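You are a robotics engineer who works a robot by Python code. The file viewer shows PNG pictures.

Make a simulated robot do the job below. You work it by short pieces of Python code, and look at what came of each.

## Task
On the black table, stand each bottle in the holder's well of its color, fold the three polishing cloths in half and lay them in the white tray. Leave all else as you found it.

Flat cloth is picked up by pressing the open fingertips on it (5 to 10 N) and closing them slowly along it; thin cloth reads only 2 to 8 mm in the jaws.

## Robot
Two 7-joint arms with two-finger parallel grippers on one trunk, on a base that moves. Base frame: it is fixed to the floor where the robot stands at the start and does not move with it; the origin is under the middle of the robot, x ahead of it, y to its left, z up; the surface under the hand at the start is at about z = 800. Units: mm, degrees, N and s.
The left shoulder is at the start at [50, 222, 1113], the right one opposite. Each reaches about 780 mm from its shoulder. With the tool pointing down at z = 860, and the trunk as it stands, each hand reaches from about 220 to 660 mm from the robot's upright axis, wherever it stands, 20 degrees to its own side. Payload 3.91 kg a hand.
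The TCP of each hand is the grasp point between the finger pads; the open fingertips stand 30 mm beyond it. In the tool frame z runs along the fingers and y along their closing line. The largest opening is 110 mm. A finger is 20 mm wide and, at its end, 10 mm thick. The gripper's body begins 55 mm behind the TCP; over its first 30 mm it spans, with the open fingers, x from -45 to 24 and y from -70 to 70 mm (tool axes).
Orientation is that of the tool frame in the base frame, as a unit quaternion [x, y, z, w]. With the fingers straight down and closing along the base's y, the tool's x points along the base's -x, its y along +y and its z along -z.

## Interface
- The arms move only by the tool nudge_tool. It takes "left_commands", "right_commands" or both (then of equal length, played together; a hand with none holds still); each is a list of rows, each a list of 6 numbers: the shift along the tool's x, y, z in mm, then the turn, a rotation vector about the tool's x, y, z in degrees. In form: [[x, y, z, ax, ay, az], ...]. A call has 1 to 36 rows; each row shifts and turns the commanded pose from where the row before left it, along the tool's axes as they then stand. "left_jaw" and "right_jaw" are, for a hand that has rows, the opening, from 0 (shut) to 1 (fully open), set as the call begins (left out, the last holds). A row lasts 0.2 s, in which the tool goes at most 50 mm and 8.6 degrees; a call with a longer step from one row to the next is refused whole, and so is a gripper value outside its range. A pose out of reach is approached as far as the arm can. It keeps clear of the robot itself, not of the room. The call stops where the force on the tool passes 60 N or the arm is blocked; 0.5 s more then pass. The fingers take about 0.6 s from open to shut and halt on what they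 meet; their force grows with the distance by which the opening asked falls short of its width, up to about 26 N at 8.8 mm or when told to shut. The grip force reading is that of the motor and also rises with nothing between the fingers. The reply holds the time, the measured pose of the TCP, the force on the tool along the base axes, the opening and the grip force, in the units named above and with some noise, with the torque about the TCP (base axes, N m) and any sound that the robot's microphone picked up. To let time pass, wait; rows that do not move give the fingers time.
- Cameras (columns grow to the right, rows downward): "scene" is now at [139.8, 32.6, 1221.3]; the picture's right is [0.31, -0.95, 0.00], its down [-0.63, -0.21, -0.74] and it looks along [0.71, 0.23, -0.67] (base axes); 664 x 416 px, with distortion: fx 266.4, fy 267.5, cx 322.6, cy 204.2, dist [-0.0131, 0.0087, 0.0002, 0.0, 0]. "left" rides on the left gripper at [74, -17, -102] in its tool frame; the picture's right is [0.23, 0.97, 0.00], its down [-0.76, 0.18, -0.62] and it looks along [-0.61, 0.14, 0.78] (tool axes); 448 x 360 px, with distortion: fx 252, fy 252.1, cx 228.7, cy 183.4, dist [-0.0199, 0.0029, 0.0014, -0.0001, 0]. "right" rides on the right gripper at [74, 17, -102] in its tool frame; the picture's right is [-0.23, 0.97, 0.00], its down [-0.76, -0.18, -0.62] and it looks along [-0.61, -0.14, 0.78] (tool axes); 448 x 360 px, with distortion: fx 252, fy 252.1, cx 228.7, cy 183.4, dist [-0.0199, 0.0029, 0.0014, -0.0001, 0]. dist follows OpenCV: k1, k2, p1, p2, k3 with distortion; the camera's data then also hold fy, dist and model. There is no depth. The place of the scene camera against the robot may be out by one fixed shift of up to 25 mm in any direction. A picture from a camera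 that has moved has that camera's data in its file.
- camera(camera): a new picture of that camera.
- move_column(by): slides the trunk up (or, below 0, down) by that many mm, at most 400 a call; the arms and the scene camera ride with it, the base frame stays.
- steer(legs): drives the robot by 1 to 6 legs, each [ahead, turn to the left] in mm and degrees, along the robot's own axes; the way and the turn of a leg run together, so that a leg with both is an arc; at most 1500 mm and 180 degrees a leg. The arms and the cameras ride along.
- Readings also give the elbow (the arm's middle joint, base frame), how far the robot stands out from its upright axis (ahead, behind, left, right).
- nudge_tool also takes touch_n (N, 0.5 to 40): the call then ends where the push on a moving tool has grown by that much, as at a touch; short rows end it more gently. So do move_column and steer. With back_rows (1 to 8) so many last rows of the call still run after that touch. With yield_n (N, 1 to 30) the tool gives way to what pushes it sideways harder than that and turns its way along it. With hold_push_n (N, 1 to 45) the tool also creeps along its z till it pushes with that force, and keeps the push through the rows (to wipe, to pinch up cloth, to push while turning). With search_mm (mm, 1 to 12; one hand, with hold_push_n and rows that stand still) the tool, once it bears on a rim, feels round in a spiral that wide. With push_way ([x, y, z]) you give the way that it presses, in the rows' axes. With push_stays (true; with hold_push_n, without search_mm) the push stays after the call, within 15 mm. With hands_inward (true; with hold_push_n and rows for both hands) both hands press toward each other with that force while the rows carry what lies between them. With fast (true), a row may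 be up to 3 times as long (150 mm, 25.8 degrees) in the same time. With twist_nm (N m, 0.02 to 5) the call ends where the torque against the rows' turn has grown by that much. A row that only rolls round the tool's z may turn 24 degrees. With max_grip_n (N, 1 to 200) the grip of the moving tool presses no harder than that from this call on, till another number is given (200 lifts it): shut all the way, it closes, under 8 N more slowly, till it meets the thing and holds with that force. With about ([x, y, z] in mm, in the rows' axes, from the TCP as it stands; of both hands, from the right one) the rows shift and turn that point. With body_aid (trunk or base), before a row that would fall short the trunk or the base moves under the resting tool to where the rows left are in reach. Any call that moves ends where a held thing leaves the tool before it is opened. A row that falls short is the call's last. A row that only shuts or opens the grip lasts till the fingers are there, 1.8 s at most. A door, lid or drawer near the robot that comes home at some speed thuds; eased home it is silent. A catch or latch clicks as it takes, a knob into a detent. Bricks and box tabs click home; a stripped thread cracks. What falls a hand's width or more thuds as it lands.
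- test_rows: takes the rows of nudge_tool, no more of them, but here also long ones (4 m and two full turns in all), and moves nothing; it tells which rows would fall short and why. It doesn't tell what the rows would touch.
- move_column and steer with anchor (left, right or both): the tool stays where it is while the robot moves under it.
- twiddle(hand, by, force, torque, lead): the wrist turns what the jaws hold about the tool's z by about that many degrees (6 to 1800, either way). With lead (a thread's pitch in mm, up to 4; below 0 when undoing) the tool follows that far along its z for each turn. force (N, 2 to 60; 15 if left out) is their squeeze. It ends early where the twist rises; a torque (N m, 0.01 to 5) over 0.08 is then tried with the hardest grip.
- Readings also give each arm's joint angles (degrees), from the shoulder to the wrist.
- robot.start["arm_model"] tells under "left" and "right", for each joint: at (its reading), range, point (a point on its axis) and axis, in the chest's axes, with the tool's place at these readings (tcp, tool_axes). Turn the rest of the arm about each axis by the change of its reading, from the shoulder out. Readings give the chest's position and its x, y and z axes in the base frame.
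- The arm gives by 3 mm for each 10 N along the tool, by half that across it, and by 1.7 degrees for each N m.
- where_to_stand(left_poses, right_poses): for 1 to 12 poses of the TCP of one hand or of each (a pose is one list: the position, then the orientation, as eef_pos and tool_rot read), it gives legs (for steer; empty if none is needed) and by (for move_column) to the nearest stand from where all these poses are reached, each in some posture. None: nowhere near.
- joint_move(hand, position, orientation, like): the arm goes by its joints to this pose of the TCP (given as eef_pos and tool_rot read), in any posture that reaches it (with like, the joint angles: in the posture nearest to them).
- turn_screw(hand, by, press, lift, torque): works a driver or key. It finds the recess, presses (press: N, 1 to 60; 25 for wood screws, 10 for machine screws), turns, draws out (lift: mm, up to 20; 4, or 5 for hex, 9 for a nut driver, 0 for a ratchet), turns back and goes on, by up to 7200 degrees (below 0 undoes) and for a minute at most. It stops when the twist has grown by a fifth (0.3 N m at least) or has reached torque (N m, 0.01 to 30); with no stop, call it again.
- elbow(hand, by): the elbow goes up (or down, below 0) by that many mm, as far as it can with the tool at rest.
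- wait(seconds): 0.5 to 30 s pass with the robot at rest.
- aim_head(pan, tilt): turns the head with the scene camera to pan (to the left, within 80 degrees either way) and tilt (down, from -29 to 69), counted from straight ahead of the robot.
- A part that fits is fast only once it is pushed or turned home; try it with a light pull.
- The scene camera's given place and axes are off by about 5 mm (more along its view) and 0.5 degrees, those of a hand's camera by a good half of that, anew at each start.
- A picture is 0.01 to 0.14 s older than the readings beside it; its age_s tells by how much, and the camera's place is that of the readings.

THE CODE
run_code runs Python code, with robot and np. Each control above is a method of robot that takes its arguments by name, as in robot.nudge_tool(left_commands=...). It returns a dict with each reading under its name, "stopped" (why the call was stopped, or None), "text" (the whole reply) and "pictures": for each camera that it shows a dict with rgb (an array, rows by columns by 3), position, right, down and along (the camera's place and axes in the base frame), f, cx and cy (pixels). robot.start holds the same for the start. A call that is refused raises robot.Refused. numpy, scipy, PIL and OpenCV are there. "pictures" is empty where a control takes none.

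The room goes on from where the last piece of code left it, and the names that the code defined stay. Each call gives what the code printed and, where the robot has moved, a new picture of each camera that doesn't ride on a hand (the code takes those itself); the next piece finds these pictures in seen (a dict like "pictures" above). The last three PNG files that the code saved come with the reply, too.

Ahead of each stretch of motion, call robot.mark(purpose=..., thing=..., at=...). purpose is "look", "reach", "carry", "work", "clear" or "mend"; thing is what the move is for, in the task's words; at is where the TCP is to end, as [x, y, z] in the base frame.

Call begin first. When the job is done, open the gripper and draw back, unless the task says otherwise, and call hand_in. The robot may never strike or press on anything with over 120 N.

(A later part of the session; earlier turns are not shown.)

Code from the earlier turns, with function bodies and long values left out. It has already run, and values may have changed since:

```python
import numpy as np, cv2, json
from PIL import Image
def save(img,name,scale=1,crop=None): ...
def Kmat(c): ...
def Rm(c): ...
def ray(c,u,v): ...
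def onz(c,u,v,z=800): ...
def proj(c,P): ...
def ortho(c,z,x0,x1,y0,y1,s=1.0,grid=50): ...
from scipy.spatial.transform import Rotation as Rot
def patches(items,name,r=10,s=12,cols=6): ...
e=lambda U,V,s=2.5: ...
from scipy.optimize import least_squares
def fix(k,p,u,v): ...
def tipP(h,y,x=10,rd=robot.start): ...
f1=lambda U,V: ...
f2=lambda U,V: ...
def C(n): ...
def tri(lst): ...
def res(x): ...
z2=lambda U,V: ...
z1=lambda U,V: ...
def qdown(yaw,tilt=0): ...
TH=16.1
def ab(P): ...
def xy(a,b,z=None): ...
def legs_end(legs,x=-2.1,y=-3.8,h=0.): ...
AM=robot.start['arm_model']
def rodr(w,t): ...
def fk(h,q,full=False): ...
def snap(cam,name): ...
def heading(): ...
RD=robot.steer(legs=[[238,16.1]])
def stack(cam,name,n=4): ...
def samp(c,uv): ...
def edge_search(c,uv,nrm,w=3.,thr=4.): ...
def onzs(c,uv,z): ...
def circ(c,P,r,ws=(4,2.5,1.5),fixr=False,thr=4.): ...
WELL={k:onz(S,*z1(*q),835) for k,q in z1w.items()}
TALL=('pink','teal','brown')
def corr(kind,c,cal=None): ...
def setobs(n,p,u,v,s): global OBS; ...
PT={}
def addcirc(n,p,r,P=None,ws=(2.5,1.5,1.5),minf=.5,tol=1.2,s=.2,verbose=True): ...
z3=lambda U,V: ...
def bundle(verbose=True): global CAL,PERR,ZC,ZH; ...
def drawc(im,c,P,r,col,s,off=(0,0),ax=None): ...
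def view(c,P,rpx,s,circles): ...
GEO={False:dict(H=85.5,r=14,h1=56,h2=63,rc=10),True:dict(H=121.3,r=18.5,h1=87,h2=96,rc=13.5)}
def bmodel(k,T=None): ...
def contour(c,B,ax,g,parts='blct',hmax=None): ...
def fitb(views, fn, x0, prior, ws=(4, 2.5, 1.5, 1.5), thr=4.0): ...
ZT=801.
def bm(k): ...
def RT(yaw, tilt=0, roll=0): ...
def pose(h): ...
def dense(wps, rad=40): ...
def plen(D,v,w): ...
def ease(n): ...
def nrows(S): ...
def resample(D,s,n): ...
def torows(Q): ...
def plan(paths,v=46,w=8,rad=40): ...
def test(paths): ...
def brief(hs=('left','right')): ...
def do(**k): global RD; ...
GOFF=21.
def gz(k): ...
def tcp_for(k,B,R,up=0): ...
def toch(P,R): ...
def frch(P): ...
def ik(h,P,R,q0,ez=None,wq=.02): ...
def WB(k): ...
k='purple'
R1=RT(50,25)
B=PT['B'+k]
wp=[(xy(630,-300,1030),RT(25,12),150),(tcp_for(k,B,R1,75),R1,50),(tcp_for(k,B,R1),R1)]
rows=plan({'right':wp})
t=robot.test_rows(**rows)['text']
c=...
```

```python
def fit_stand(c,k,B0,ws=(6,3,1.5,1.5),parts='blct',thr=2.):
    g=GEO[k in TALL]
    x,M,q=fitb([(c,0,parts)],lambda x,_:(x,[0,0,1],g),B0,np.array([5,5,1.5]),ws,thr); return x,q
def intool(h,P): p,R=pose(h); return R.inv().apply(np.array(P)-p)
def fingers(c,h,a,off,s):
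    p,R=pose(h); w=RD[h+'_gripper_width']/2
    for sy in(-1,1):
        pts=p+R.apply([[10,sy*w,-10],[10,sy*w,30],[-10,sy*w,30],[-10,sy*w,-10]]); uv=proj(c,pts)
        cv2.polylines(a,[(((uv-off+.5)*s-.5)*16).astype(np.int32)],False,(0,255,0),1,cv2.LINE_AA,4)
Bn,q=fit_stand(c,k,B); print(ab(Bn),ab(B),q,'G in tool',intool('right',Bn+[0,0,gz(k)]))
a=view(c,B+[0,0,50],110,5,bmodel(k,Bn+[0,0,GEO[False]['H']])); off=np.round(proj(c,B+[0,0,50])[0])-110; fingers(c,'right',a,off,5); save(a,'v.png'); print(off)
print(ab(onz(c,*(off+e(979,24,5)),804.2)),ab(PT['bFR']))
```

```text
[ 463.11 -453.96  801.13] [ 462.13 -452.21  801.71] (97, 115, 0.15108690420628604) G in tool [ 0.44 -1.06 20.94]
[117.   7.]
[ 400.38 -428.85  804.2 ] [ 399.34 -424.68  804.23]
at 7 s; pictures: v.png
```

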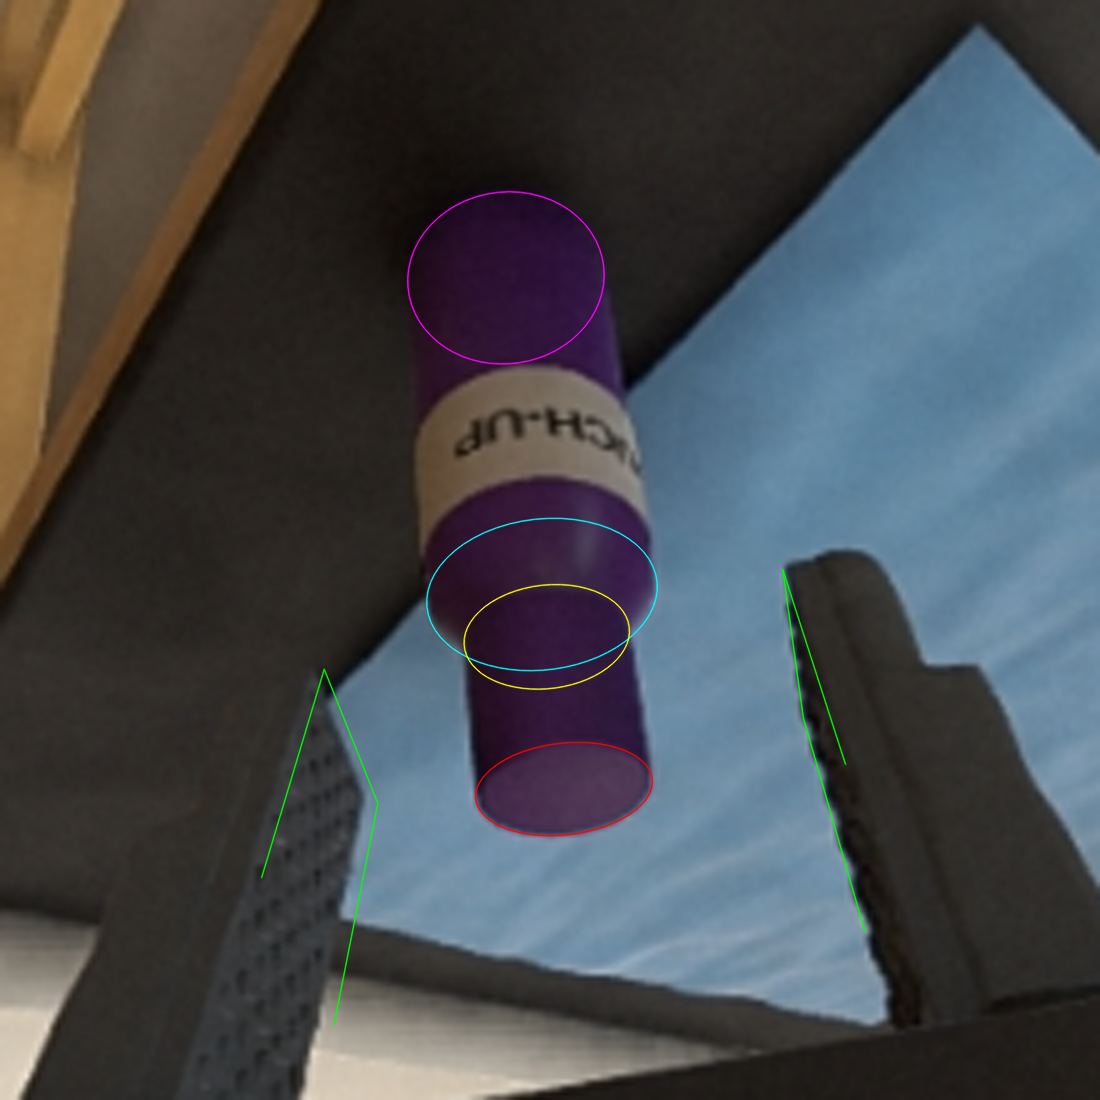

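```python
Z6=[0,0,0,0,0,0]
def grip(h,k,B):
    do(**{h+'_commands':[Z6],h+'_jaw':0.0},max_grip_n=15)
    p,R=pose(h); Bt=R.inv().apply(np.array(B)-p); up=R.inv().apply([0,0,1.]); Bt[1]=0; HELD[h]=dict(k=k,B=Bt,ax=up)
HELD={}
def tcp_held(h,B,R): return np.array(B)-R.apply(HELD[h]['B'])
def Wz(k,z): return np.r_[PT['W'+k][:2],z]
def fit_held(h,name,ws=(6,3,1.5,1.5),parts='bl',thr=3.):
    c=C(name); H=HELD[h]; k=H['k']; g=GEO[k in TALL]; p,R=pose(h)
    ax0=H['ax']; G0=H['B']+ax0*gz(k); ey=np.array([0,1.,0]); ex=np.cross(ey,ax0)
    def fn(x,_):
        a=ax0+x[3]*ex+x[4]*ey; a/=np.linalg.norm(a); G=G0+x[0]*ex+x[1]*ey+x[2]*ax0
        return p+R.apply(G-a*gz(k)),R.apply(a),g
    x,M,q=fitb([(c,0,parts)],fn,np.zeros(5),np.array([1,.7,.5,.02,.01]),ws,thr); Bw,aw,_=fn(x,0)
    return Bw,aw,x,q
def above(h,name):
    c=stack(h,name,3); k=HELD[h]['k']; g=GEO[k in TALL]
    Bw,aw,x,q=fit_held(h,name)
    o=circ(c,PT['W'+k],32.7 if k in TALL else 25.7,(5,3,1.5),fixr=True); o2=circ(c,o[0],22 if k in TALL else 15.2,(2,1.5),fixr=True)
    print('bottle bottom',ab(Bw),'lean',np.degrees(ab(aw)[:2]),'x',x,q)
    print('well',ab(PT['W'+k]),'ring',ab(o[0]),o[2],'hole',None if o2 is None else (ab(o2[0]),o2[2]))
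    ci=[(Bw,g['r'],(255,0,255),aw),(Bw+aw*g['h1'],g['r'],(0,255,255),aw),(o[0],o[1],(255,255,0)),(o[0],22 if k in TALL else 15.2,(0,255,0))]
    save(view(c,Bw+[0,0,20],100,5,ci),'v.png'); return Bw,aw,o,o2
robot.mark(purpose="reach",thing="purple bottle",at=list(RD['right_eef_pos']))
grip('right',k,Bn)
R2_=RT(36,25); p,R=pose('right')
wp=[(p+[0,0,65],R,35),(tcp_held('right',xy(640,-300,875),RT(45,25)),RT(45,25),150),(tcp_held('right',Wz(k,875),R2_),R2_,25),(tcp_held('right',Wz(k,847),R2_),R2_)]
rows=plan({'right':wp}); t=robot.test_rows(**rows)['text']; print(len(rows['right_commands']),t)
if 'every row' in t and 14<RD['right_gripper_width']<22:
    robot.mark(purpose="carry",thing="purple bottle",at=wp[-1][0].tolist())
    do(**rows); A=above('right','Rp2')
```

```text
t 8.5 stopped None chest [ 231.02  -32.23 1113.3 ]
  right [ 456.81 -459.08  898.4 ] F [4.3, -0.5, -0.9] w 19.1 15.4 q [101.3, 128.3, -104.6, 127.3, 100.6, -73.9, -52.9] elbow [ 117. -500. 1075.]
  > right joints allow a turn about the tool's z of: [230.0, -120.0]
18 every row is in reach
t 12.5 stopped None chest [ 231.09  -32.35 1113.  ]
  right [796.14 120.86 944.6 ] F [1.2, -0.3, -2.3] w 19.1 14.7 q [92.7, -14.1, -94.7, 44.6, 85.4, -65.2, 24.8] elbow [ 564. -162. 1125.]
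  > right joints allow a turn about the tool's z of: [150.0, -190.0]
bottle bottom [804.31 125.62 845.37] lean [-0.62 -0.69] x [ 0.2  -1.08 -1.96 -0.02 -0.  ] (45, 60, 0.21106036623754088)
well [804.51 124.8  835.54] ring [806.04 123.64 835.54] 0.8194444444444444 hole (array([806.33, 123.93, 835.54]), 0.5833333333333334)
at 13 s; pictures: scene, v.png
```

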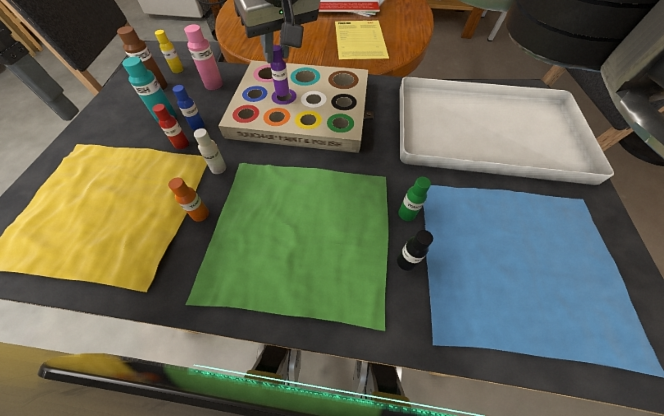

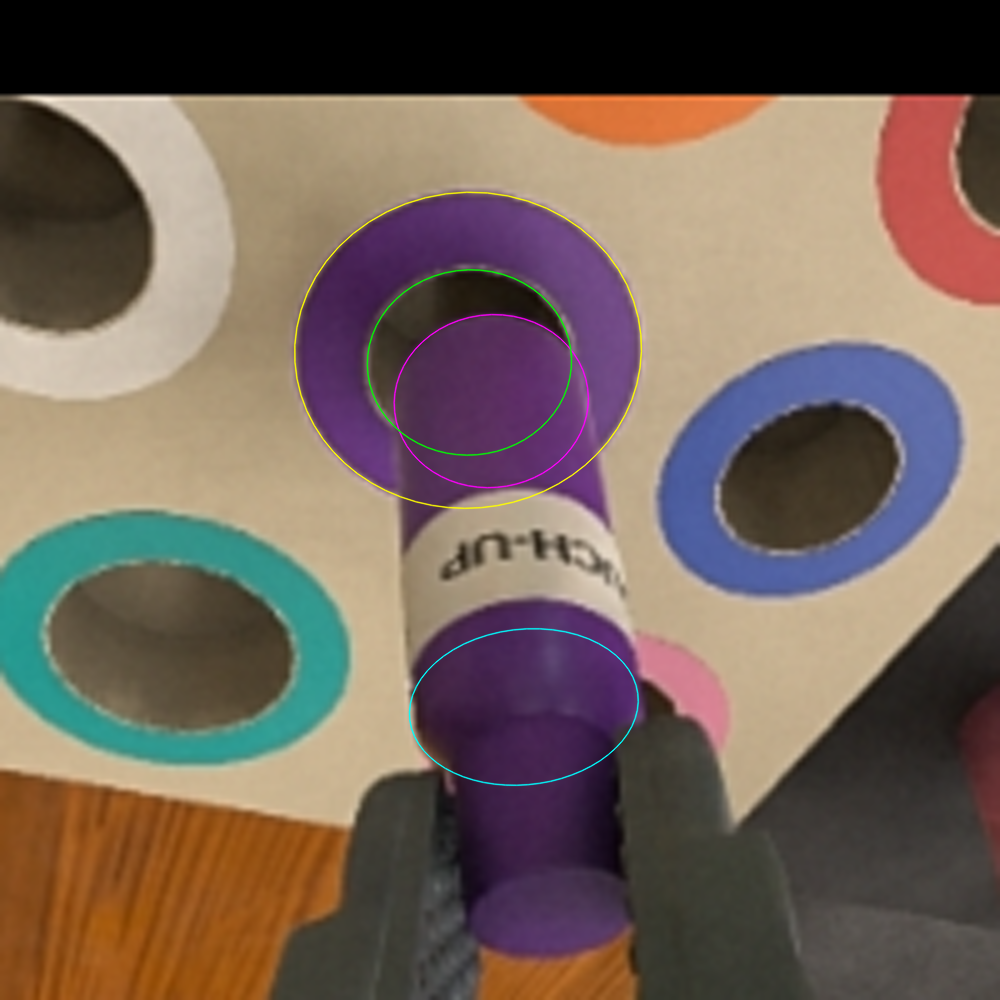

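```python
_contour=contour
def contour(c,B,ax,g,parts='blct',hmax=None):
    P,Tg,lab=_contour(c,B,ax,g,parts,hmax)
    if 'a' in parts or 'u' in parts:
        ax=np.array(ax,float); ax/=np.linalg.norm(ax); d=np.array(c['position'])-B; e1=d-(d@ax)*ax; e1/=np.linalg.norm(e1); e2=np.cross(ax,e1)
        def arc(r,h,a):
            return B+h*ax+r*(np.outer(np.cos(a),e1)+np.outer(np.sin(a),e2)),-np.outer(np.sin(a),e1)+np.outer(np.cos(a),e2)
        L=[]
        if 'a' in parts: L+=[arc(g['r']+.15,g[h],np.linspace(-1.2,1.2,20)) for h in('a0','a1')]
        if 'u' in parts: L+=[arc(g['rc'],g['H'],np.r_[np.linspace(-.7,.7,8),np.pi+np.linspace(-.7,.7,8)])]
        for p_,t_ in L: P=np.vstack([P,p_]) if len(P) else p_; Tg=np.vstack([Tg,t_]) if len(Tg) else t_; lab=np.r_[lab,['a']*len(p_)]
    return P,Tg,lab
g=GEO[False]; g.update(a0=33,a1=50,r=14,rc=10,H=85)
c1=C('Rp1')
x,M,q=fitb([(c1,0,'blcta')],lambda x,_:(x[:3],[0,0,1],dict(g,a0=x[3],a1=x[4])),np.r_[Bn,33,50],np.array([3,3,2,5,5]),(6,4,2,1.5,1.5),2.)
print(ab(x[:3]),x[3:],q); g.update(a0=x[3],a1=x[4])
RO={False:26.,True:33.}; RI={False:15.5,True:22.5}
def moved(c,x):
    d=dict(c); d['position']=np.array(c['position'])+x[:3]; d['right'],d['down'],d['along']=Rm(c)@Rot.from_rotvec(np.radians(x[3:6])).as_matrix().T; return d
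def pnp(c,ws=(6,3,1.5,1.5),sig=(2,2,2,.3,.3,.3),free_r=False,ks=None):
    th=np.linspace(0,2*np.pi,60,endpoint=False); U=np.c_[np.cos(th),np.sin(th),0*th]; Tg=np.c_[-np.sin(th),np.cos(th),0*th]
    ks=ks or list(WELL); x=np.zeros(7)
    pts=lambda x:np.vstack([PT['W'+k]+(RO[k in TALL]+x[6])*U for k in ks]); T_=np.tile(Tg,(len(ks),1))
    for w in ws:
        cc=moved(c,x); P=pts(x); uv=proj(cc,P); tg=proj(cc,P+.1*T_)-uv; nr=np.c_[tg[:,1],-tg[:,0]]; nr/=np.linalg.norm(nr,axis=1)[:,None]+1e-12
        E,ok,gr=edge_search(cc,uv,nr,w,4.)
        s=least_squares(lambda x:np.r_[((proj(moved(c,x),pts(x))-E)*nr).sum(1)[ok],x[:6]/sig*1.,x[6]*3],x,loss='cauchy',f_scale=.4); x=s.x
    r=s.fun[:-7]; return moved(c,x),x,(int((np.abs(r)<.6).sum()),len(r),float(np.median(np.abs(r))))
c=C('Rp2'); cc,x,q=pnp(c); print('pnp',ab(x[:3]),x[3:],q)
def toholder(c,cc,P,v):  # a point and direction seen by camera c, placed by the refined camera cc
    M=Rm(cc).T@Rm(c); return cc['position']+M@(P-c['position']),M@v
for parts in('bl','bla','blau'):
    Bw,aw,xh,q=fit_held('right','Rp2',parts=parts); B2,a2=toholder(c,cc,Bw,aw); print(parts,ab(Bw),xh,q,'->',ab(B2),np.degrees(ab(a2)[:2]),'off',ab(B2-PT['Wpurple']))
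s=stack('scene','S4',4); ss,x,q=pnp(s,(3,1.5,1.5)); print('scene pnp',ab(x[:3]),x[3:],q)
x,M,q=fitb([(ss,0,'bla')],lambda x,_:(x,a2,g),B2,np.array([1,1,1.]),(2,1.5)); print('scene',ab(x-PT['Wpurple']),q)
x,M,q=fitb([(ss,0,'bla'),(cc,0,'blau')],lambda x,_:(x[:3],np.r_[x[3:5],1],g),np.r_[B2,a2[:2]],np.array([1,1,1.,.02,.02]),(2,1.5)); print('both',ab(x[:3]-PT['Wpurple']),np.degrees(ab(x[3:5])),q)
ci=[(B2+a2*h_,g['r'],(0,255,255),a2) for h_ in(0,g['a0'],g['a1'])]+[(B2+a2*85,10,(255,0,0),a2)]+[(PT['W'+k_],r_[k_ in TALL],(255,255,0)) for k_ in WELL for r_ in(RO,RI)]
save(np.hstack([view(cc,B2+[0,0,25],100,4,ci),view(ss,B2+[0,0,25],40,10,ci)]),'v.png')
```

```text
[ 462.84 -454.21  801.61] [33.5  51.65] (142, 154, 0.12894366251643485)
pnp [-2.32  0.79  1.36] [-0.03  0.02 -0.02 -0.18] (337, 348, 0.12247622515498147)
bl [803.19 125.07 846.99] [-0.14 -1.03 -0.34 -0.01 -0.  ] (49, 61, 0.19977911826879174) -> [800.83 125.76 848.31] [ 0.   -0.38] off [-3.68  0.96 12.77]
bla [803.04 124.85 847.3 ] [ 0.45 -0.56 -0.03  0.01  0.  ] (82, 97, 0.16639033608904727) -> [800.69 125.53 848.61] [0.26 0.33] off [-3.82  0.73 13.07]
blau [802.58 124.64 848.03] [-0.19 -0.5   0.7   0.    0.  ] (98, 115, 0.18167333624890117) -> [800.22 125.33 849.34] [0.2  0.24] off [-4.29  0.53 13.8 ]
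scene pnp [ 0.46 -0.27 -0.03] [-0.    0.07  0.04 -0.32] (623, 633, 0.08598834585016041)
scene [-4.4   0.51 13.75] (94, 103, 0.13493601996145538)
both [-4.27  0.55 13.71] [0.24 0.25] (193, 218, 0.16208442398664402)
at 13 s; pictures: v.png
```

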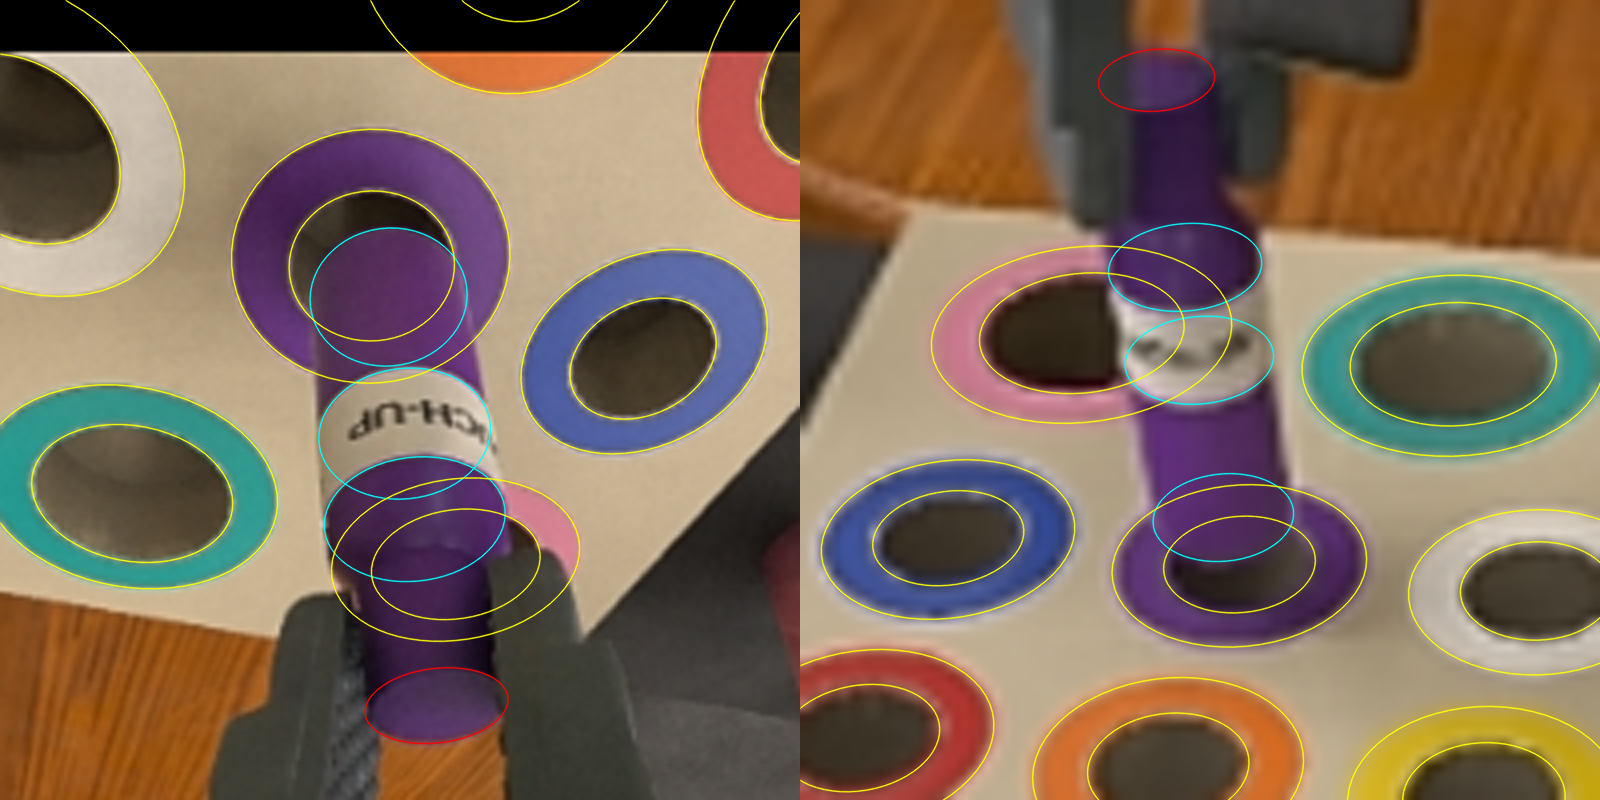

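```python
cols=[(255,0,0),(0,255,0),(0,160,255),(255,0,255)]
def bright(c,gam=.55):
    d=dict(c); d['rgb']=(255*(c['rgb']/255.)**gam).astype(np.uint8); return d
r2,_,_=pnp(C('R2'),(2,1.5))
t=[]
for cam_,k_,rp,sc in[(cc,'white',30,10),(cc,'teal',30,10),(r2,'yellow',15,20)]:
    ci=[(PT['W'+k_]-[0,0,d],RI[k_ in TALL],col) for d,col in zip((22,26,30,34),cols)]
    t.append(np.vstack([view(bright(cam_),PT['W'+k_],rp,sc,[]),view(bright(cam_),PT['W'+k_],rp,sc,ci)]))
save(np.hstack(t),'v.png')
print([ab(onz(ss,*z3(*q),z)) for q,z in[((1537,753),835.54),((1523,826),801.5),((681,663),835.54),((713,739),801.5)]])
```

```text
[array([702.38, -40.36, 835.54]), array([704.57, -39.79, 801.5 ]), array([703.56, 227.78, 835.54]), array([705.16, 229.18, 801.5 ])]
at 13 s; pictures: v.png
```

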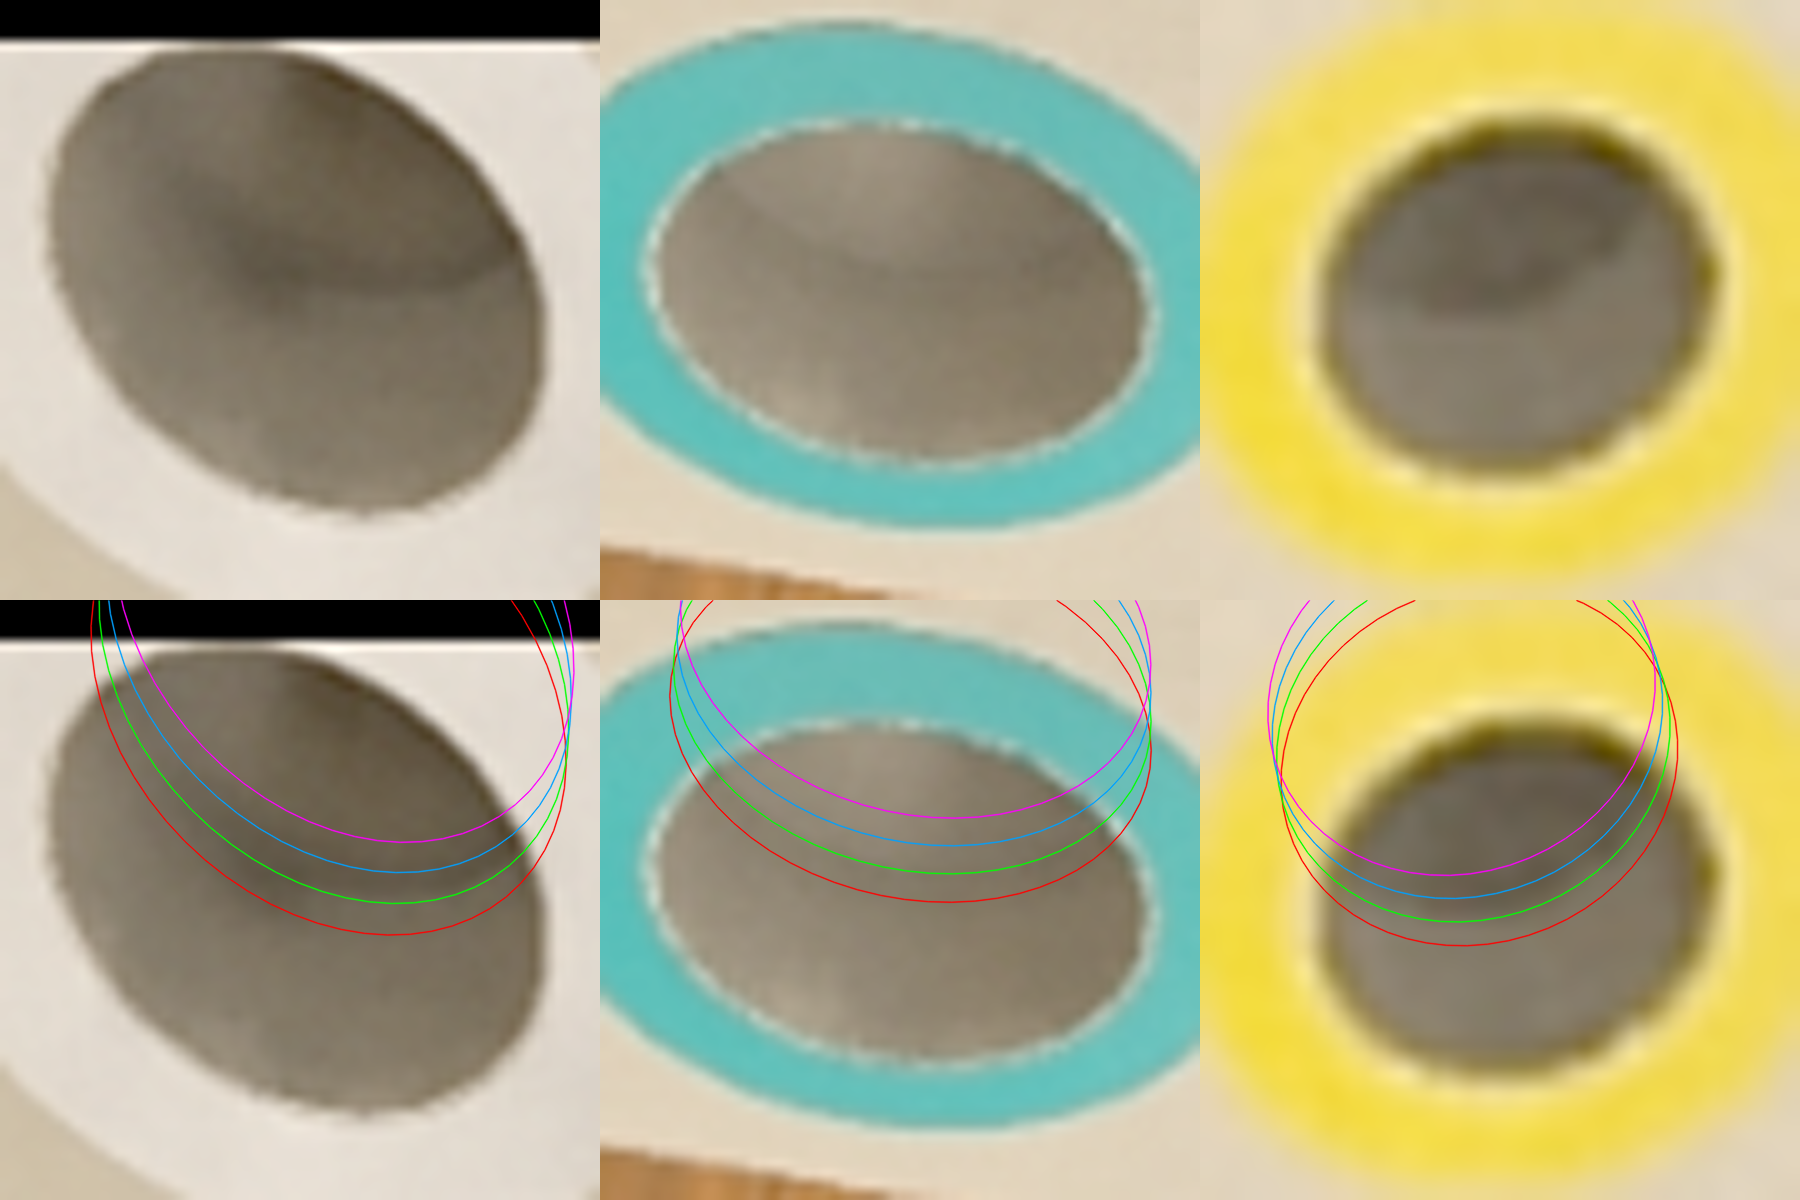

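```python
DEPTH=27.
def insert(h,off,extra=0.6,touch=7):
    # off: the bottle's bottom minus the middle of the well's mouth, base axes
    p,R=pose(h); gap=off[2]; q=p-[off[0],off[1],0]; zs=[5.5,0,-6,-14,-21,-25,-DEPTH-extra]
    Q=[(p,R)]+[(q+[0,0,z-gap],R) for z in zs if z<gap-2]
    robot.mark(purpose="carry",thing=HELD[h]['k']+" bottle",at=Q[-1][0].tolist())
    do(**{h+'_commands':torows(Q)},touch_n=touch); left=pose(h)[0]-Q[-1][0]; print('short of the aim by',ab(left)); return left
insert('right',xy(-4.15,0.6,13.7))
c=stack('right','Rp3',2); save(view(c,PT['Wpurple']+[0,0,10],110,4,[]),'v.png')
```

```text
t 14.6 stopped None chest [ 230.53  -32.5  1113.1 ]
  right [801.22 120.43 906.4 ] F [1.6, -1.4, 3.8] w 19.1 15.3 q [88.1, -15.3, -95.8, 41.5, 83.0, -61.8, 23.3] elbow [ 563. -156. 1102.]
  > right joints allow a turn about the tool's z of: [150.0, -190.0]
short of the aim by [0.93 0.17 3.1 ]
at 15 s; pictures: scene, v.png
```

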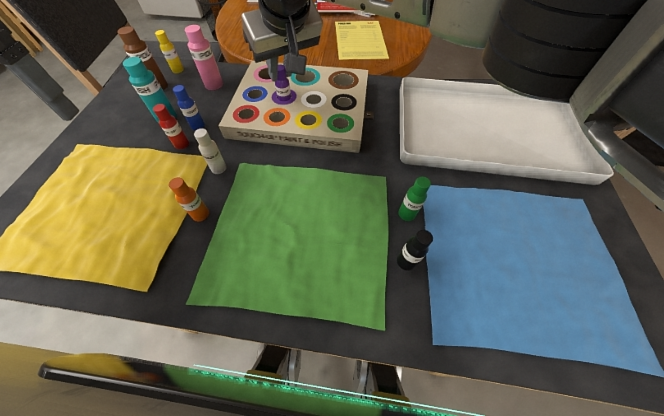

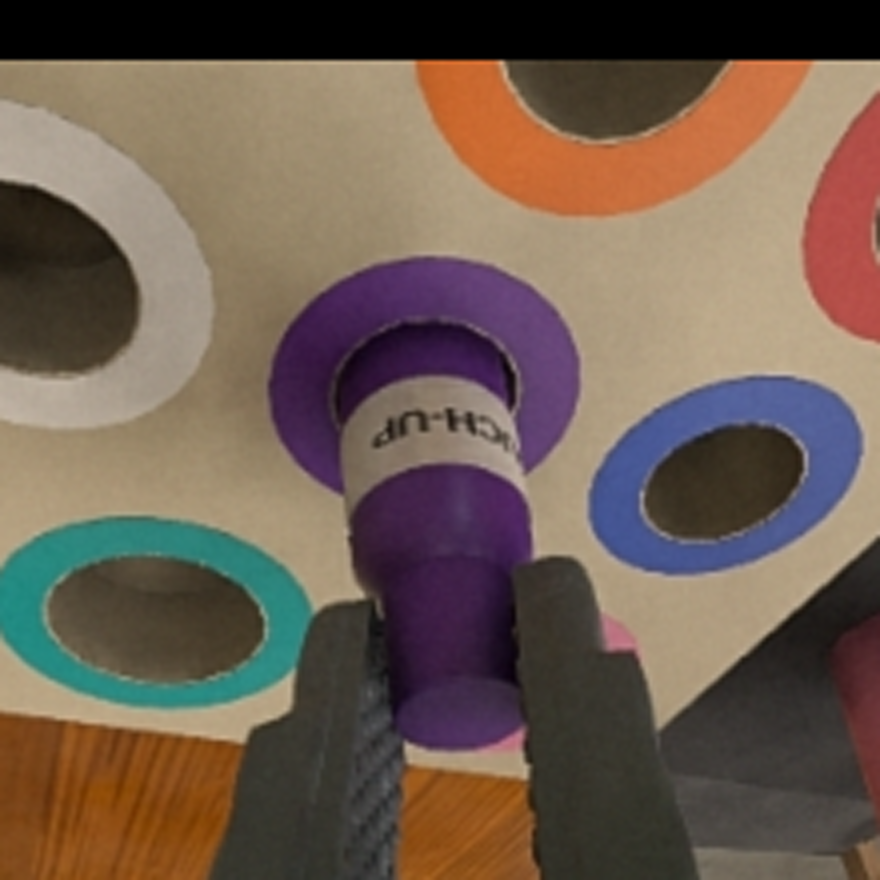

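```python
def seat(h,name):
    c=C(name); k=HELD[h]['k']; cc,x,q=pnp(c); Bw,aw,xh,q2=fit_held(h,name,parts='au'); B2,a2=toholder(c,cc,Bw,aw)
    print('pnp',ab(x[:3]),q,'held',xh,q2,'bottom-mouth',ab(B2-PT['W'+k]),'lean',np.degrees(ab(a2)[:2]))
seat('right','Rp3')
def ok(rows):
    t=robot.test_rows(**rows)['text']; print(len(list(rows.values())[0]),'rows:',t); return 'every row' in t
def release_and_reach(h,k,R1,via=(),up=50,over=60,jaw=0.42):
    p,R=pose(h); B=PT['B'+k]
    wp=[(p+[0,0,up],R,up-25)]+list(via)+[(tcp_for(k,B,R1,over),R1,over-25),(tcp_for(k,B,R1),R1)]
    rows=plan({h:wp})
    if not ok(rows): return False
    robot.mark(purpose="clear",thing=HELD[h]['k']+" bottle",at=p.tolist())
    do(**{h+'_commands':[Z6],h+'_jaw':jaw})
    rows=plan({h:wp}); robot.mark(purpose="reach",thing=k+" bottle",at=wp[-1][0].tolist()); do(**rows); return look_grasp(h,k)
def look_grasp(h,k):
    c=stack(h,h+k+'1',3); B=PT['B'+k]; Bn,q=fit_stand(c,k,B,parts='blcta' if 'a0' in GEO[k in TALL] else 'blct'); G=intool(h,Bn+[0,0,gz(k)])
    print(k,'fit',ab(Bn),'was',ab(B),q,'G in tool',G)
    a=view(c,B+[0,0,55],110,4,bmodel(k,Bn+[0,0,GEO[k in TALL]['H']])); fingers(c,h,a,np.round(proj(c,B+[0,0,55])[0])-110,4); save(a,'g.png'); return Bn,G,q
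k='black'; LG=release_and_reach('right',k,RT(-5,8),via=[(xy(640,-70,965),RT(12,14),100)])
```

```text
pnp [-2.28  0.84  1.77] (362, 385, 0.12342834326073149) held [-0.27 -0.39  0.73  0.01  0.  ] (52, 54, 0.13569456073926206) bottom-mouth [  0.86  -0.1  -24.05] lean [0.12 0.37]
12 rows: every row is in reach
t 15.6 stopped None chest [ 231.02  -32.23 1112.9 ]
  right [801.35 120.5  906.3 ] F [1.6, -0.7, -1.8] w 46.1 0.1 q [88.1, -15.3, -95.7, 41.4, 83.0, -62.0, 23.2] elbow [ 563. -156. 1102.]
  > right joints allow a turn about the tool's z of: [150.0, -190.0]
t 18.6 stopped None chest [ 231.02  -32.23 1113.6 ]
  right [ 494.07 -124.81  895.7 ] F [1.6, 0.7, -1.2] w 46.1 0.1 q [96.8, 32.2, -104.0, 141.7, 78.2, -82.3, 115.6] elbow [ 542. -396. 1140.]
  > right joints allow a turn about the tool's z of: [60.0, -290.0]
black fit [ 499.09 -126.47  801.6 ] was [ 499.61 -125.62  801.71] (119, 150, 0.21641338276555294) G in tool [-2.77 -1.26 17.64]
at 19 s; pictures: scene, g.png
```

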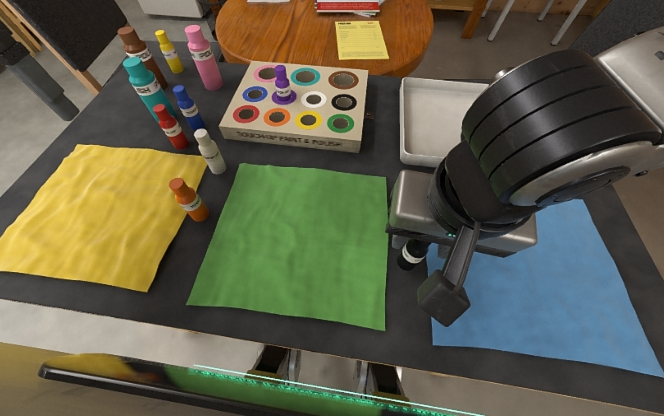

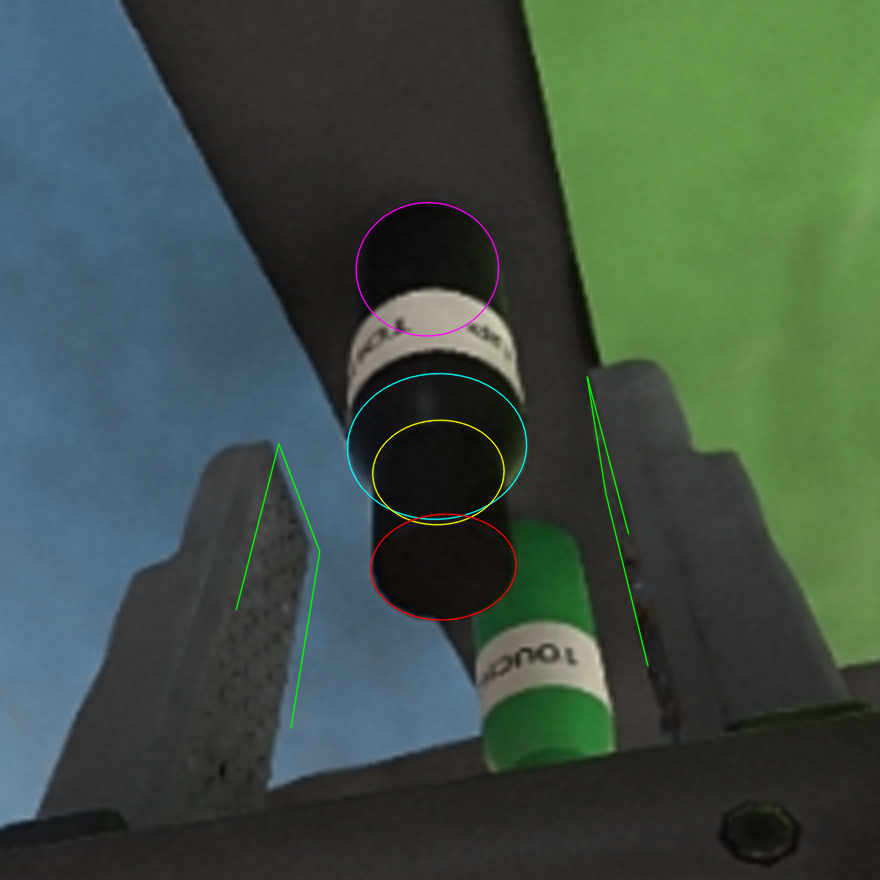

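```python
CMD={h:pose(h) for h in('left','right')}
def compose(PR,rows):
    p,R=PR
    for r in rows: p=p+R.apply(r[:3]); R=R*Rot.from_rotvec(np.radians(r[3:]))
    return p,R
def do(free=False,**k):
    global RD
    RD=robot.nudge_tool(**k); hs=[h for h in('left','right') if h+'_commands' in k]; brief(hs)
    for h in hs:
        if RD['stopped'] or 'hold_push_n' in k: CMD[h]=pose(h); continue
        p,R=compose(CMD[h],k[h+'_commands']); pm,Rm_=pose(h); dr=(R.inv()*Rm_).as_rotvec(); print('   measured-commanded',ab(pm-p),np.degrees(dr))
        if free: p=p+.5*(pm-p); R=R*Rot.from_rotvec(.5*dr)
        CMD[h]=(p,R)
    return RD
def plan(paths,v=46,w=8,rad=40):
    D={h:dense([CMD[h]]+list(p),rad) for h,p in paths.items()}; Sx={h:plen(D[h],v,w) for h in D}; n=max(nrows(s[-1]) for s in Sx.values())
    return {h+'_commands':torows(resample(D[h],Sx[h],n)) for h in D}
YOFF={'right':-0.5,'left':0.}
def grip(h,k,B,G):
    d=np.array(G)-[0,YOFF[h],GOFF]; row=np.r_[d,0,0,0].tolist() if (abs(d[0])>2.5 or abs(d[1])>1.5 or abs(d[2])>2) else Z6
    robot.mark(purpose="reach",thing=k+" bottle",at=(pose(h)[0]+pose(h)[1].apply(row[:3])).tolist())
    do(**{h+'_commands':[row]+([Z6]*5 if row!=Z6 else []),h+'_jaw':0.0},max_grip_n=15)
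    p,R=pose(h); Bt=R.inv().apply(np.array(B)-p); up=R.inv().apply([0,0,1.]); Bt[1]=YOFF[h]; HELD[h]=dict(k=k,B=Bt,ax=up)
    w=2*GEO[k in TALL]['rc']; return w-4<RD[h+'_gripper_width']<w+1.5 and RD[h+'_finger_force']>8
BIAS={'right':xy(2.5,-.7,-1.5),'left':np.zeros(3)}
def above(h):
    k=HELD[h]['k']; g=GEO[k in TALL]; name=h+k+'2'; c=stack(h,name,3); cc,x,q=pnp(c); print('pnp',ab(x[:3]),x[3:],q)
    for parts in('bla','blau'):
        Bw,aw,xh,q=fit_held(h,name,parts=parts,thr=2.); B2,a2=toholder(c,cc,Bw,aw); print(parts,xh,q,'lean',np.degrees(ab(a2)[:2]),'off',ab(B2-PT['W'+k]))
    s=stack('scene','Stmp',4); ss,x,q=pnp(s,(3,1.5,1.5)); print('scene pnp',ab(x[:3]),q)
    x,M,q=fitb([(ss,0,'bla'),(cc,0,'blau')],lambda x,_:(x[:3],np.r_[x[3:5],1],g),np.r_[B2,a2[:2]],np.array([1,1,1.,.02,.02]),(2,1.5),2.)
    B3=x[:3]; a3=np.r_[x[3:5],1]; print('both: off',ab(B3-PT['W'+k]),'lean',np.degrees(ab(x[3:5])),q)
    ci=[(B3+a3*h_,g['r'],(0,255,255),a3) for h_ in(0,g['a0'],g['a1'])]+[(B3+a3*g['H'],g['rc'],(255,0,0),a3)]+[(PT['W'+k],r_[k in TALL],(255,255,0)) for r_ in(RO,RI)]
    save(np.hstack([view(cc,B3+[0,0,g['H']*.42],100,4,ci),view(ss,B3+[0,0,35],40,10,ci)]),'v.png'); return B3-PT['W'+k],a3
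def carry(h,R2_,via,lift,over,gap=9):
    k=HELD[h]['k']; p,R=CMD[h]; b=BIAS[h]
    wp=[(p+[0,0,lift],R,max(lift-30,15))]+[(tcp_held(h,w[0],w[1]),)+tuple(w[1:]) for w in via]+[(tcp_held(h,Wz(k,over)+b,R2_),R2_,min(over-848,45)),(tcp_held(h,Wz(k,835.5+gap)+b,R2_),R2_)]
    rows=plan({h:wp})
    if not ok(rows): return None
    robot.mark(purpose="carry",thing=k+" bottle",at=wp[-1][0].tolist()); do(free=True,**rows); return above(h)
if grip('right',k,LG[0],LG[1]):
    A=carry('right',RT(20,8),[(xy(545,-65,872),RT(3,8),50)],lift=45,over=915) if False else carry('right',RT(20,8),[(xy(560,-55,875),RT(5,8),50),(xy(740,-50,872),RT(16,8),50)],lift=45,over=868)
```

```text
t 20.2 stopped None chest [ 231.02  -32.23 1113.6 ]
  right [ 496.58 -125.12  899.7 ] F [3.2, 1.0, -0.9] w 19.4 12.4 q [97.3, 32.6, -103.3, 141.5, 79.0, -82.5, 114.9] elbow [ 541. -398. 1142.]
  > right joints allow a turn about the tool's z of: [60.0, -290.0]
   measured-commanded [0.3  0.66 0.29] [ 0.01 -0.11 -0.  ]
11 rows: every row is in reach
t 22.9 stopped None chest [ 231.02  -32.23 1113.5 ]
  right [805.44  -0.17 941.7 ] F [0.6, -0.1, -0.9] w 19.1 15.6 q [93.6, -3.8, -94.1, 45.4, 91.6, -82.3, 29.7] elbow [ 576. -214. 1131.]
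  > right joints allow a turn about the tool's z of: [140.0, -200.0]
   measured-commanded [ 1.26 -0.47  0.61] [ 0.03 -0.2   0.24]
pnp [-1.3   1.41  1.61] [-0.19 -0.02 -0.1  -0.18] (383, 403, 0.13972650994234756)
bla [ 0.09 -0.01  0.63  0.01  0.01] (88, 97, 0.1288549719247272) lean [-0.12  0.78] off [ 2.61 -1.09 10.21]
blau [ 0.19 -0.06  0.36  0.    0.01] (101, 112, 0.14663417677144866) lean [-0.14  0.74] off [ 2.75 -1.05  9.94]
scene pnp [ 0.45 -0.29  0.49] (603, 616, 0.09158664663855698)
both: off [ 2.72 -1.07 10.14] lean [-0.21  0.75] (195, 215, 0.14491468956701883)
at 23 s; pictures: scene, v.png
```

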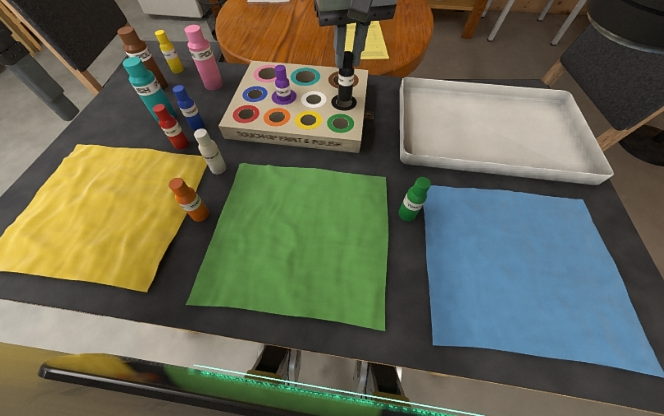

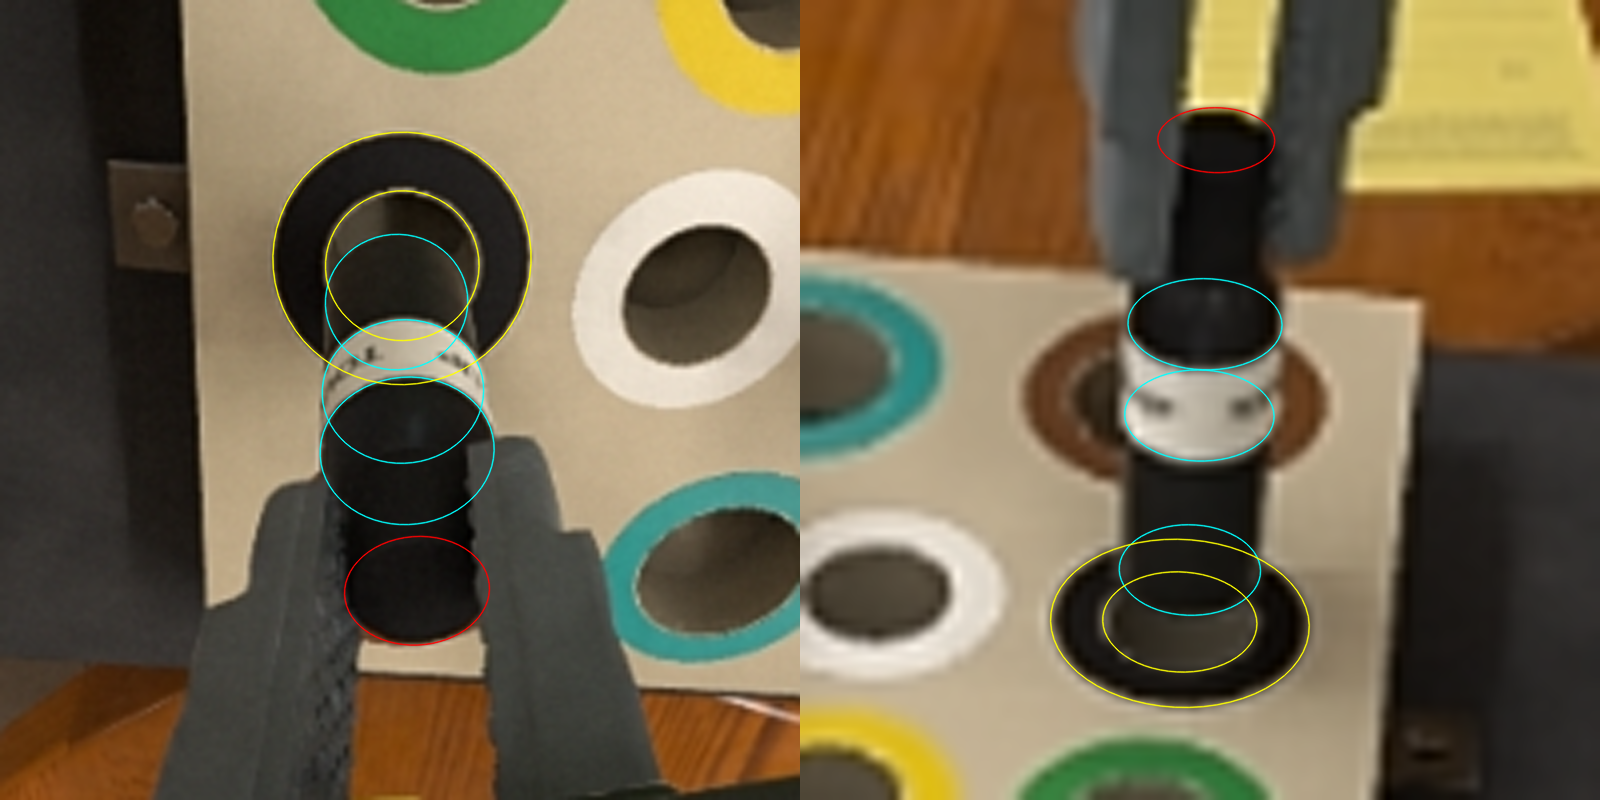

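```python
def inwell(k,cam=None):
    ss=cam or pnp(C('Stmp'),(3,1.5,1.5))[0]; g=GEO[k in TALL]
    x,M,q=fitb([(ss,0,'cta')],lambda x,_:(x[:3],np.r_[x[3:5],1],g),np.r_[Wz(k,810),0,0],np.array([.5,.5,5,.01,.01]),(2.5,1.5,1.5),2.)
    print(k,'bottom-mouth',ab(x[:3]-PT['W'+k]),'lean',np.degrees(ab(x[3:5])),q)
inwell('purple')
DEPTH=25.
insert('right',A[0])
stack('right','Rtmp',2); seat('right','Rtmp')
```

```text
purple bottom-mouth [  1.15  -0.18 -23.96] lean [-0.35  0.08] (87, 90, 0.1510166569324905)
t 24.7 stopped None chest [ 230.78  -32.37 1113.5 ]
  right [802.19   0.46 907.8 ] F [2.0, -0.6, 2.3] w 19.1 15.0 q [90.1, -3.4, -95.0, 46.8, 89.3, -79.4, 30.9] elbow [ 578. -217. 1112.]
  > right joints allow a turn about the tool's z of: [140.0, -200.0]
   measured-commanded [ 0.15 -0.65  2.14] [ 0.02 -0.1   0.12]
short of the aim by [-0.54 -0.45  1.84]
pnp [-1.36  1.28  1.46] (353, 375, 0.13276321339576735) held [ 0.61 -0.13 -0.13  0.01  0.01] (52, 55, 0.07825633452095866) bottom-mouth [ -0.76  -0.07 -24.65] lean [0.27 0.63]
at 25 s; pictures: scene
```

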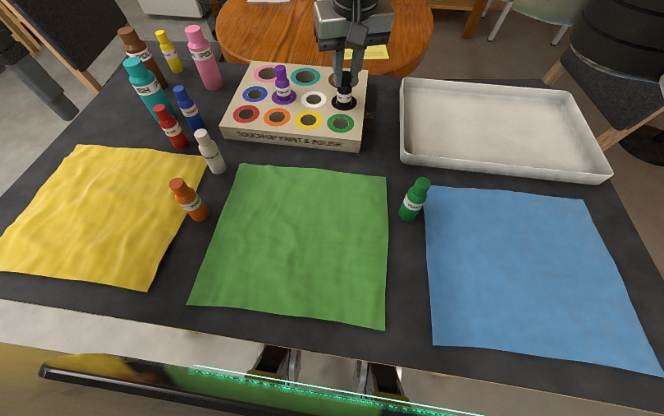

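```python
DEPTH=24.3; BIAS['right']=xy(1.0,-.7,-1.5)
def release_and_reach(h,k,R1,via=(),up=50,over=60,jaw=0.42):
    p,R=CMD[h]; B=PT['B'+k]
    wp=[(p+[0,0,up],R,up-27)]+list(via)+[(tcp_for(k,B,R1,over),R1,over-27),(tcp_for(k,B,R1),R1)]
    rows=plan({h:wp})
    if not ok(rows): return False
    robot.mark(purpose="clear",thing=HELD[h]['k']+" bottle",at=p.tolist())
    do(**{h+'_commands':[Z6],h+'_jaw':jaw})
    robot.mark(purpose="reach",thing=k+" bottle",at=wp[-1][0].tolist()); do(free=True,**rows); return look_grasp(h,k)
def good(LG,h): return bool(LG) and LG[2][0]>.55*LG[2][1] and LG[2][0]>60 and np.abs(LG[1]-[0,YOFF[h],GOFF]).max()<5
k='green'; LG=release_and_reach('right',k,RT(12,8)); A=None
if good(LG,'right') and grip('right',k,LG[0],LG[1]):
    A=carry('right',RT(22,8),[],lift=65,over=870)
```

```text
9 rows: every row is in reach
t 25.3 stopped None chest [ 231.02  -32.23 1113.4 ]
  right [801.83   0.67 905.9 ] F [1.0, -1.8, -0.4] w 46.1 0.1 q [90.0, -3.3, -95.1, 47.0, 89.2, -79.2, 31.1] elbow [ 578. -217. 1111.]
  > right joints allow a turn about the tool's z of: [140.0, -200.0]
   measured-commanded [-0.2  -0.44  0.24] [ 0.02 -0.1   0.12]
t 27.6 stopped None chest [ 231.12  -32.26 1114.6 ]
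  right [ 580.03 -128.8   899.7 ] F [0.7, -0.7, -0.7] w 46.1 0.0 q [95.5, 37.2, -101.6, 126.6, 80.6, -79.1, 78.4] elbow [ 530. -418. 1134.]
  > right joints allow a turn about the tool's z of: [90.0, -250.0]
   measured-commanded [-0.05  0.01  0.2 ] [-0.   -0.03 -0.08]
green fit [ 582.37 -129.24  801.79] was [ 582.94 -128.21  801.71] (131, 156, 0.18325141213291513) G in tool [ 0.74 -0.91 21.01]
t 29.3 stopped None chest [ 231.02  -32.23 1114.6 ]
  right [ 580.09 -128.61  900.6 ] F [1.3, -1.2, -0.1] w 19.1 15.4 q [95.5, 37.2, -101.4, 126.6, 80.8, -79.2, 78.4] elbow [ 530. -418. 1135.]
  > right joints allow a turn about the tool's z of: [90.0, -250.0]
   measured-commanded [0.03 0.2  1.  ] [-0.01 -0.02 -0.18]
8 rows: every row is in reach
t 31.4 stopped None chest [ 231.02  -32.23 1112.6 ]
  right [741.64   0.55 942.4 ] F [0.8, -0.8, -1.4] w 19.1 15.2 q [95.6, 5.4, -95.0, 71.1, 91.0, -81.8, 43.9] elbow [ 578. -263. 1140.]
  > right joints allow a turn about the tool's z of: [130.0, -210.0]
   measured-commanded [ 0.04 -0.08  0.59] [ 0.24 -0.05  0.05]
pnp [-1.21  1.43  1.47] [-0.14 -0.01 -0.04 -0.19] (458, 484, 0.12809154795929933)
bla [-0.26  0.29  0.72 -0.    0.01] (91, 97, 0.11573195468632129) lean [-0.33  0.79] off [-0.02 -0.66 10.12]
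blau [ 0.09  0.13  0.05 -0.    0.01] (102, 114, 0.12169492425381405) lean [-0.23  0.73] off [ 0.23 -0.59  9.44]
scene pnp [ 0.38 -0.27  0.31] (554, 585, 0.09541779691168652)
both: off [ 0.17 -0.59  9.61] lean [-0.23  0.71] (194, 215, 0.12996217020652767)
at 31 s; pictures: scene, g.png, v.png
```

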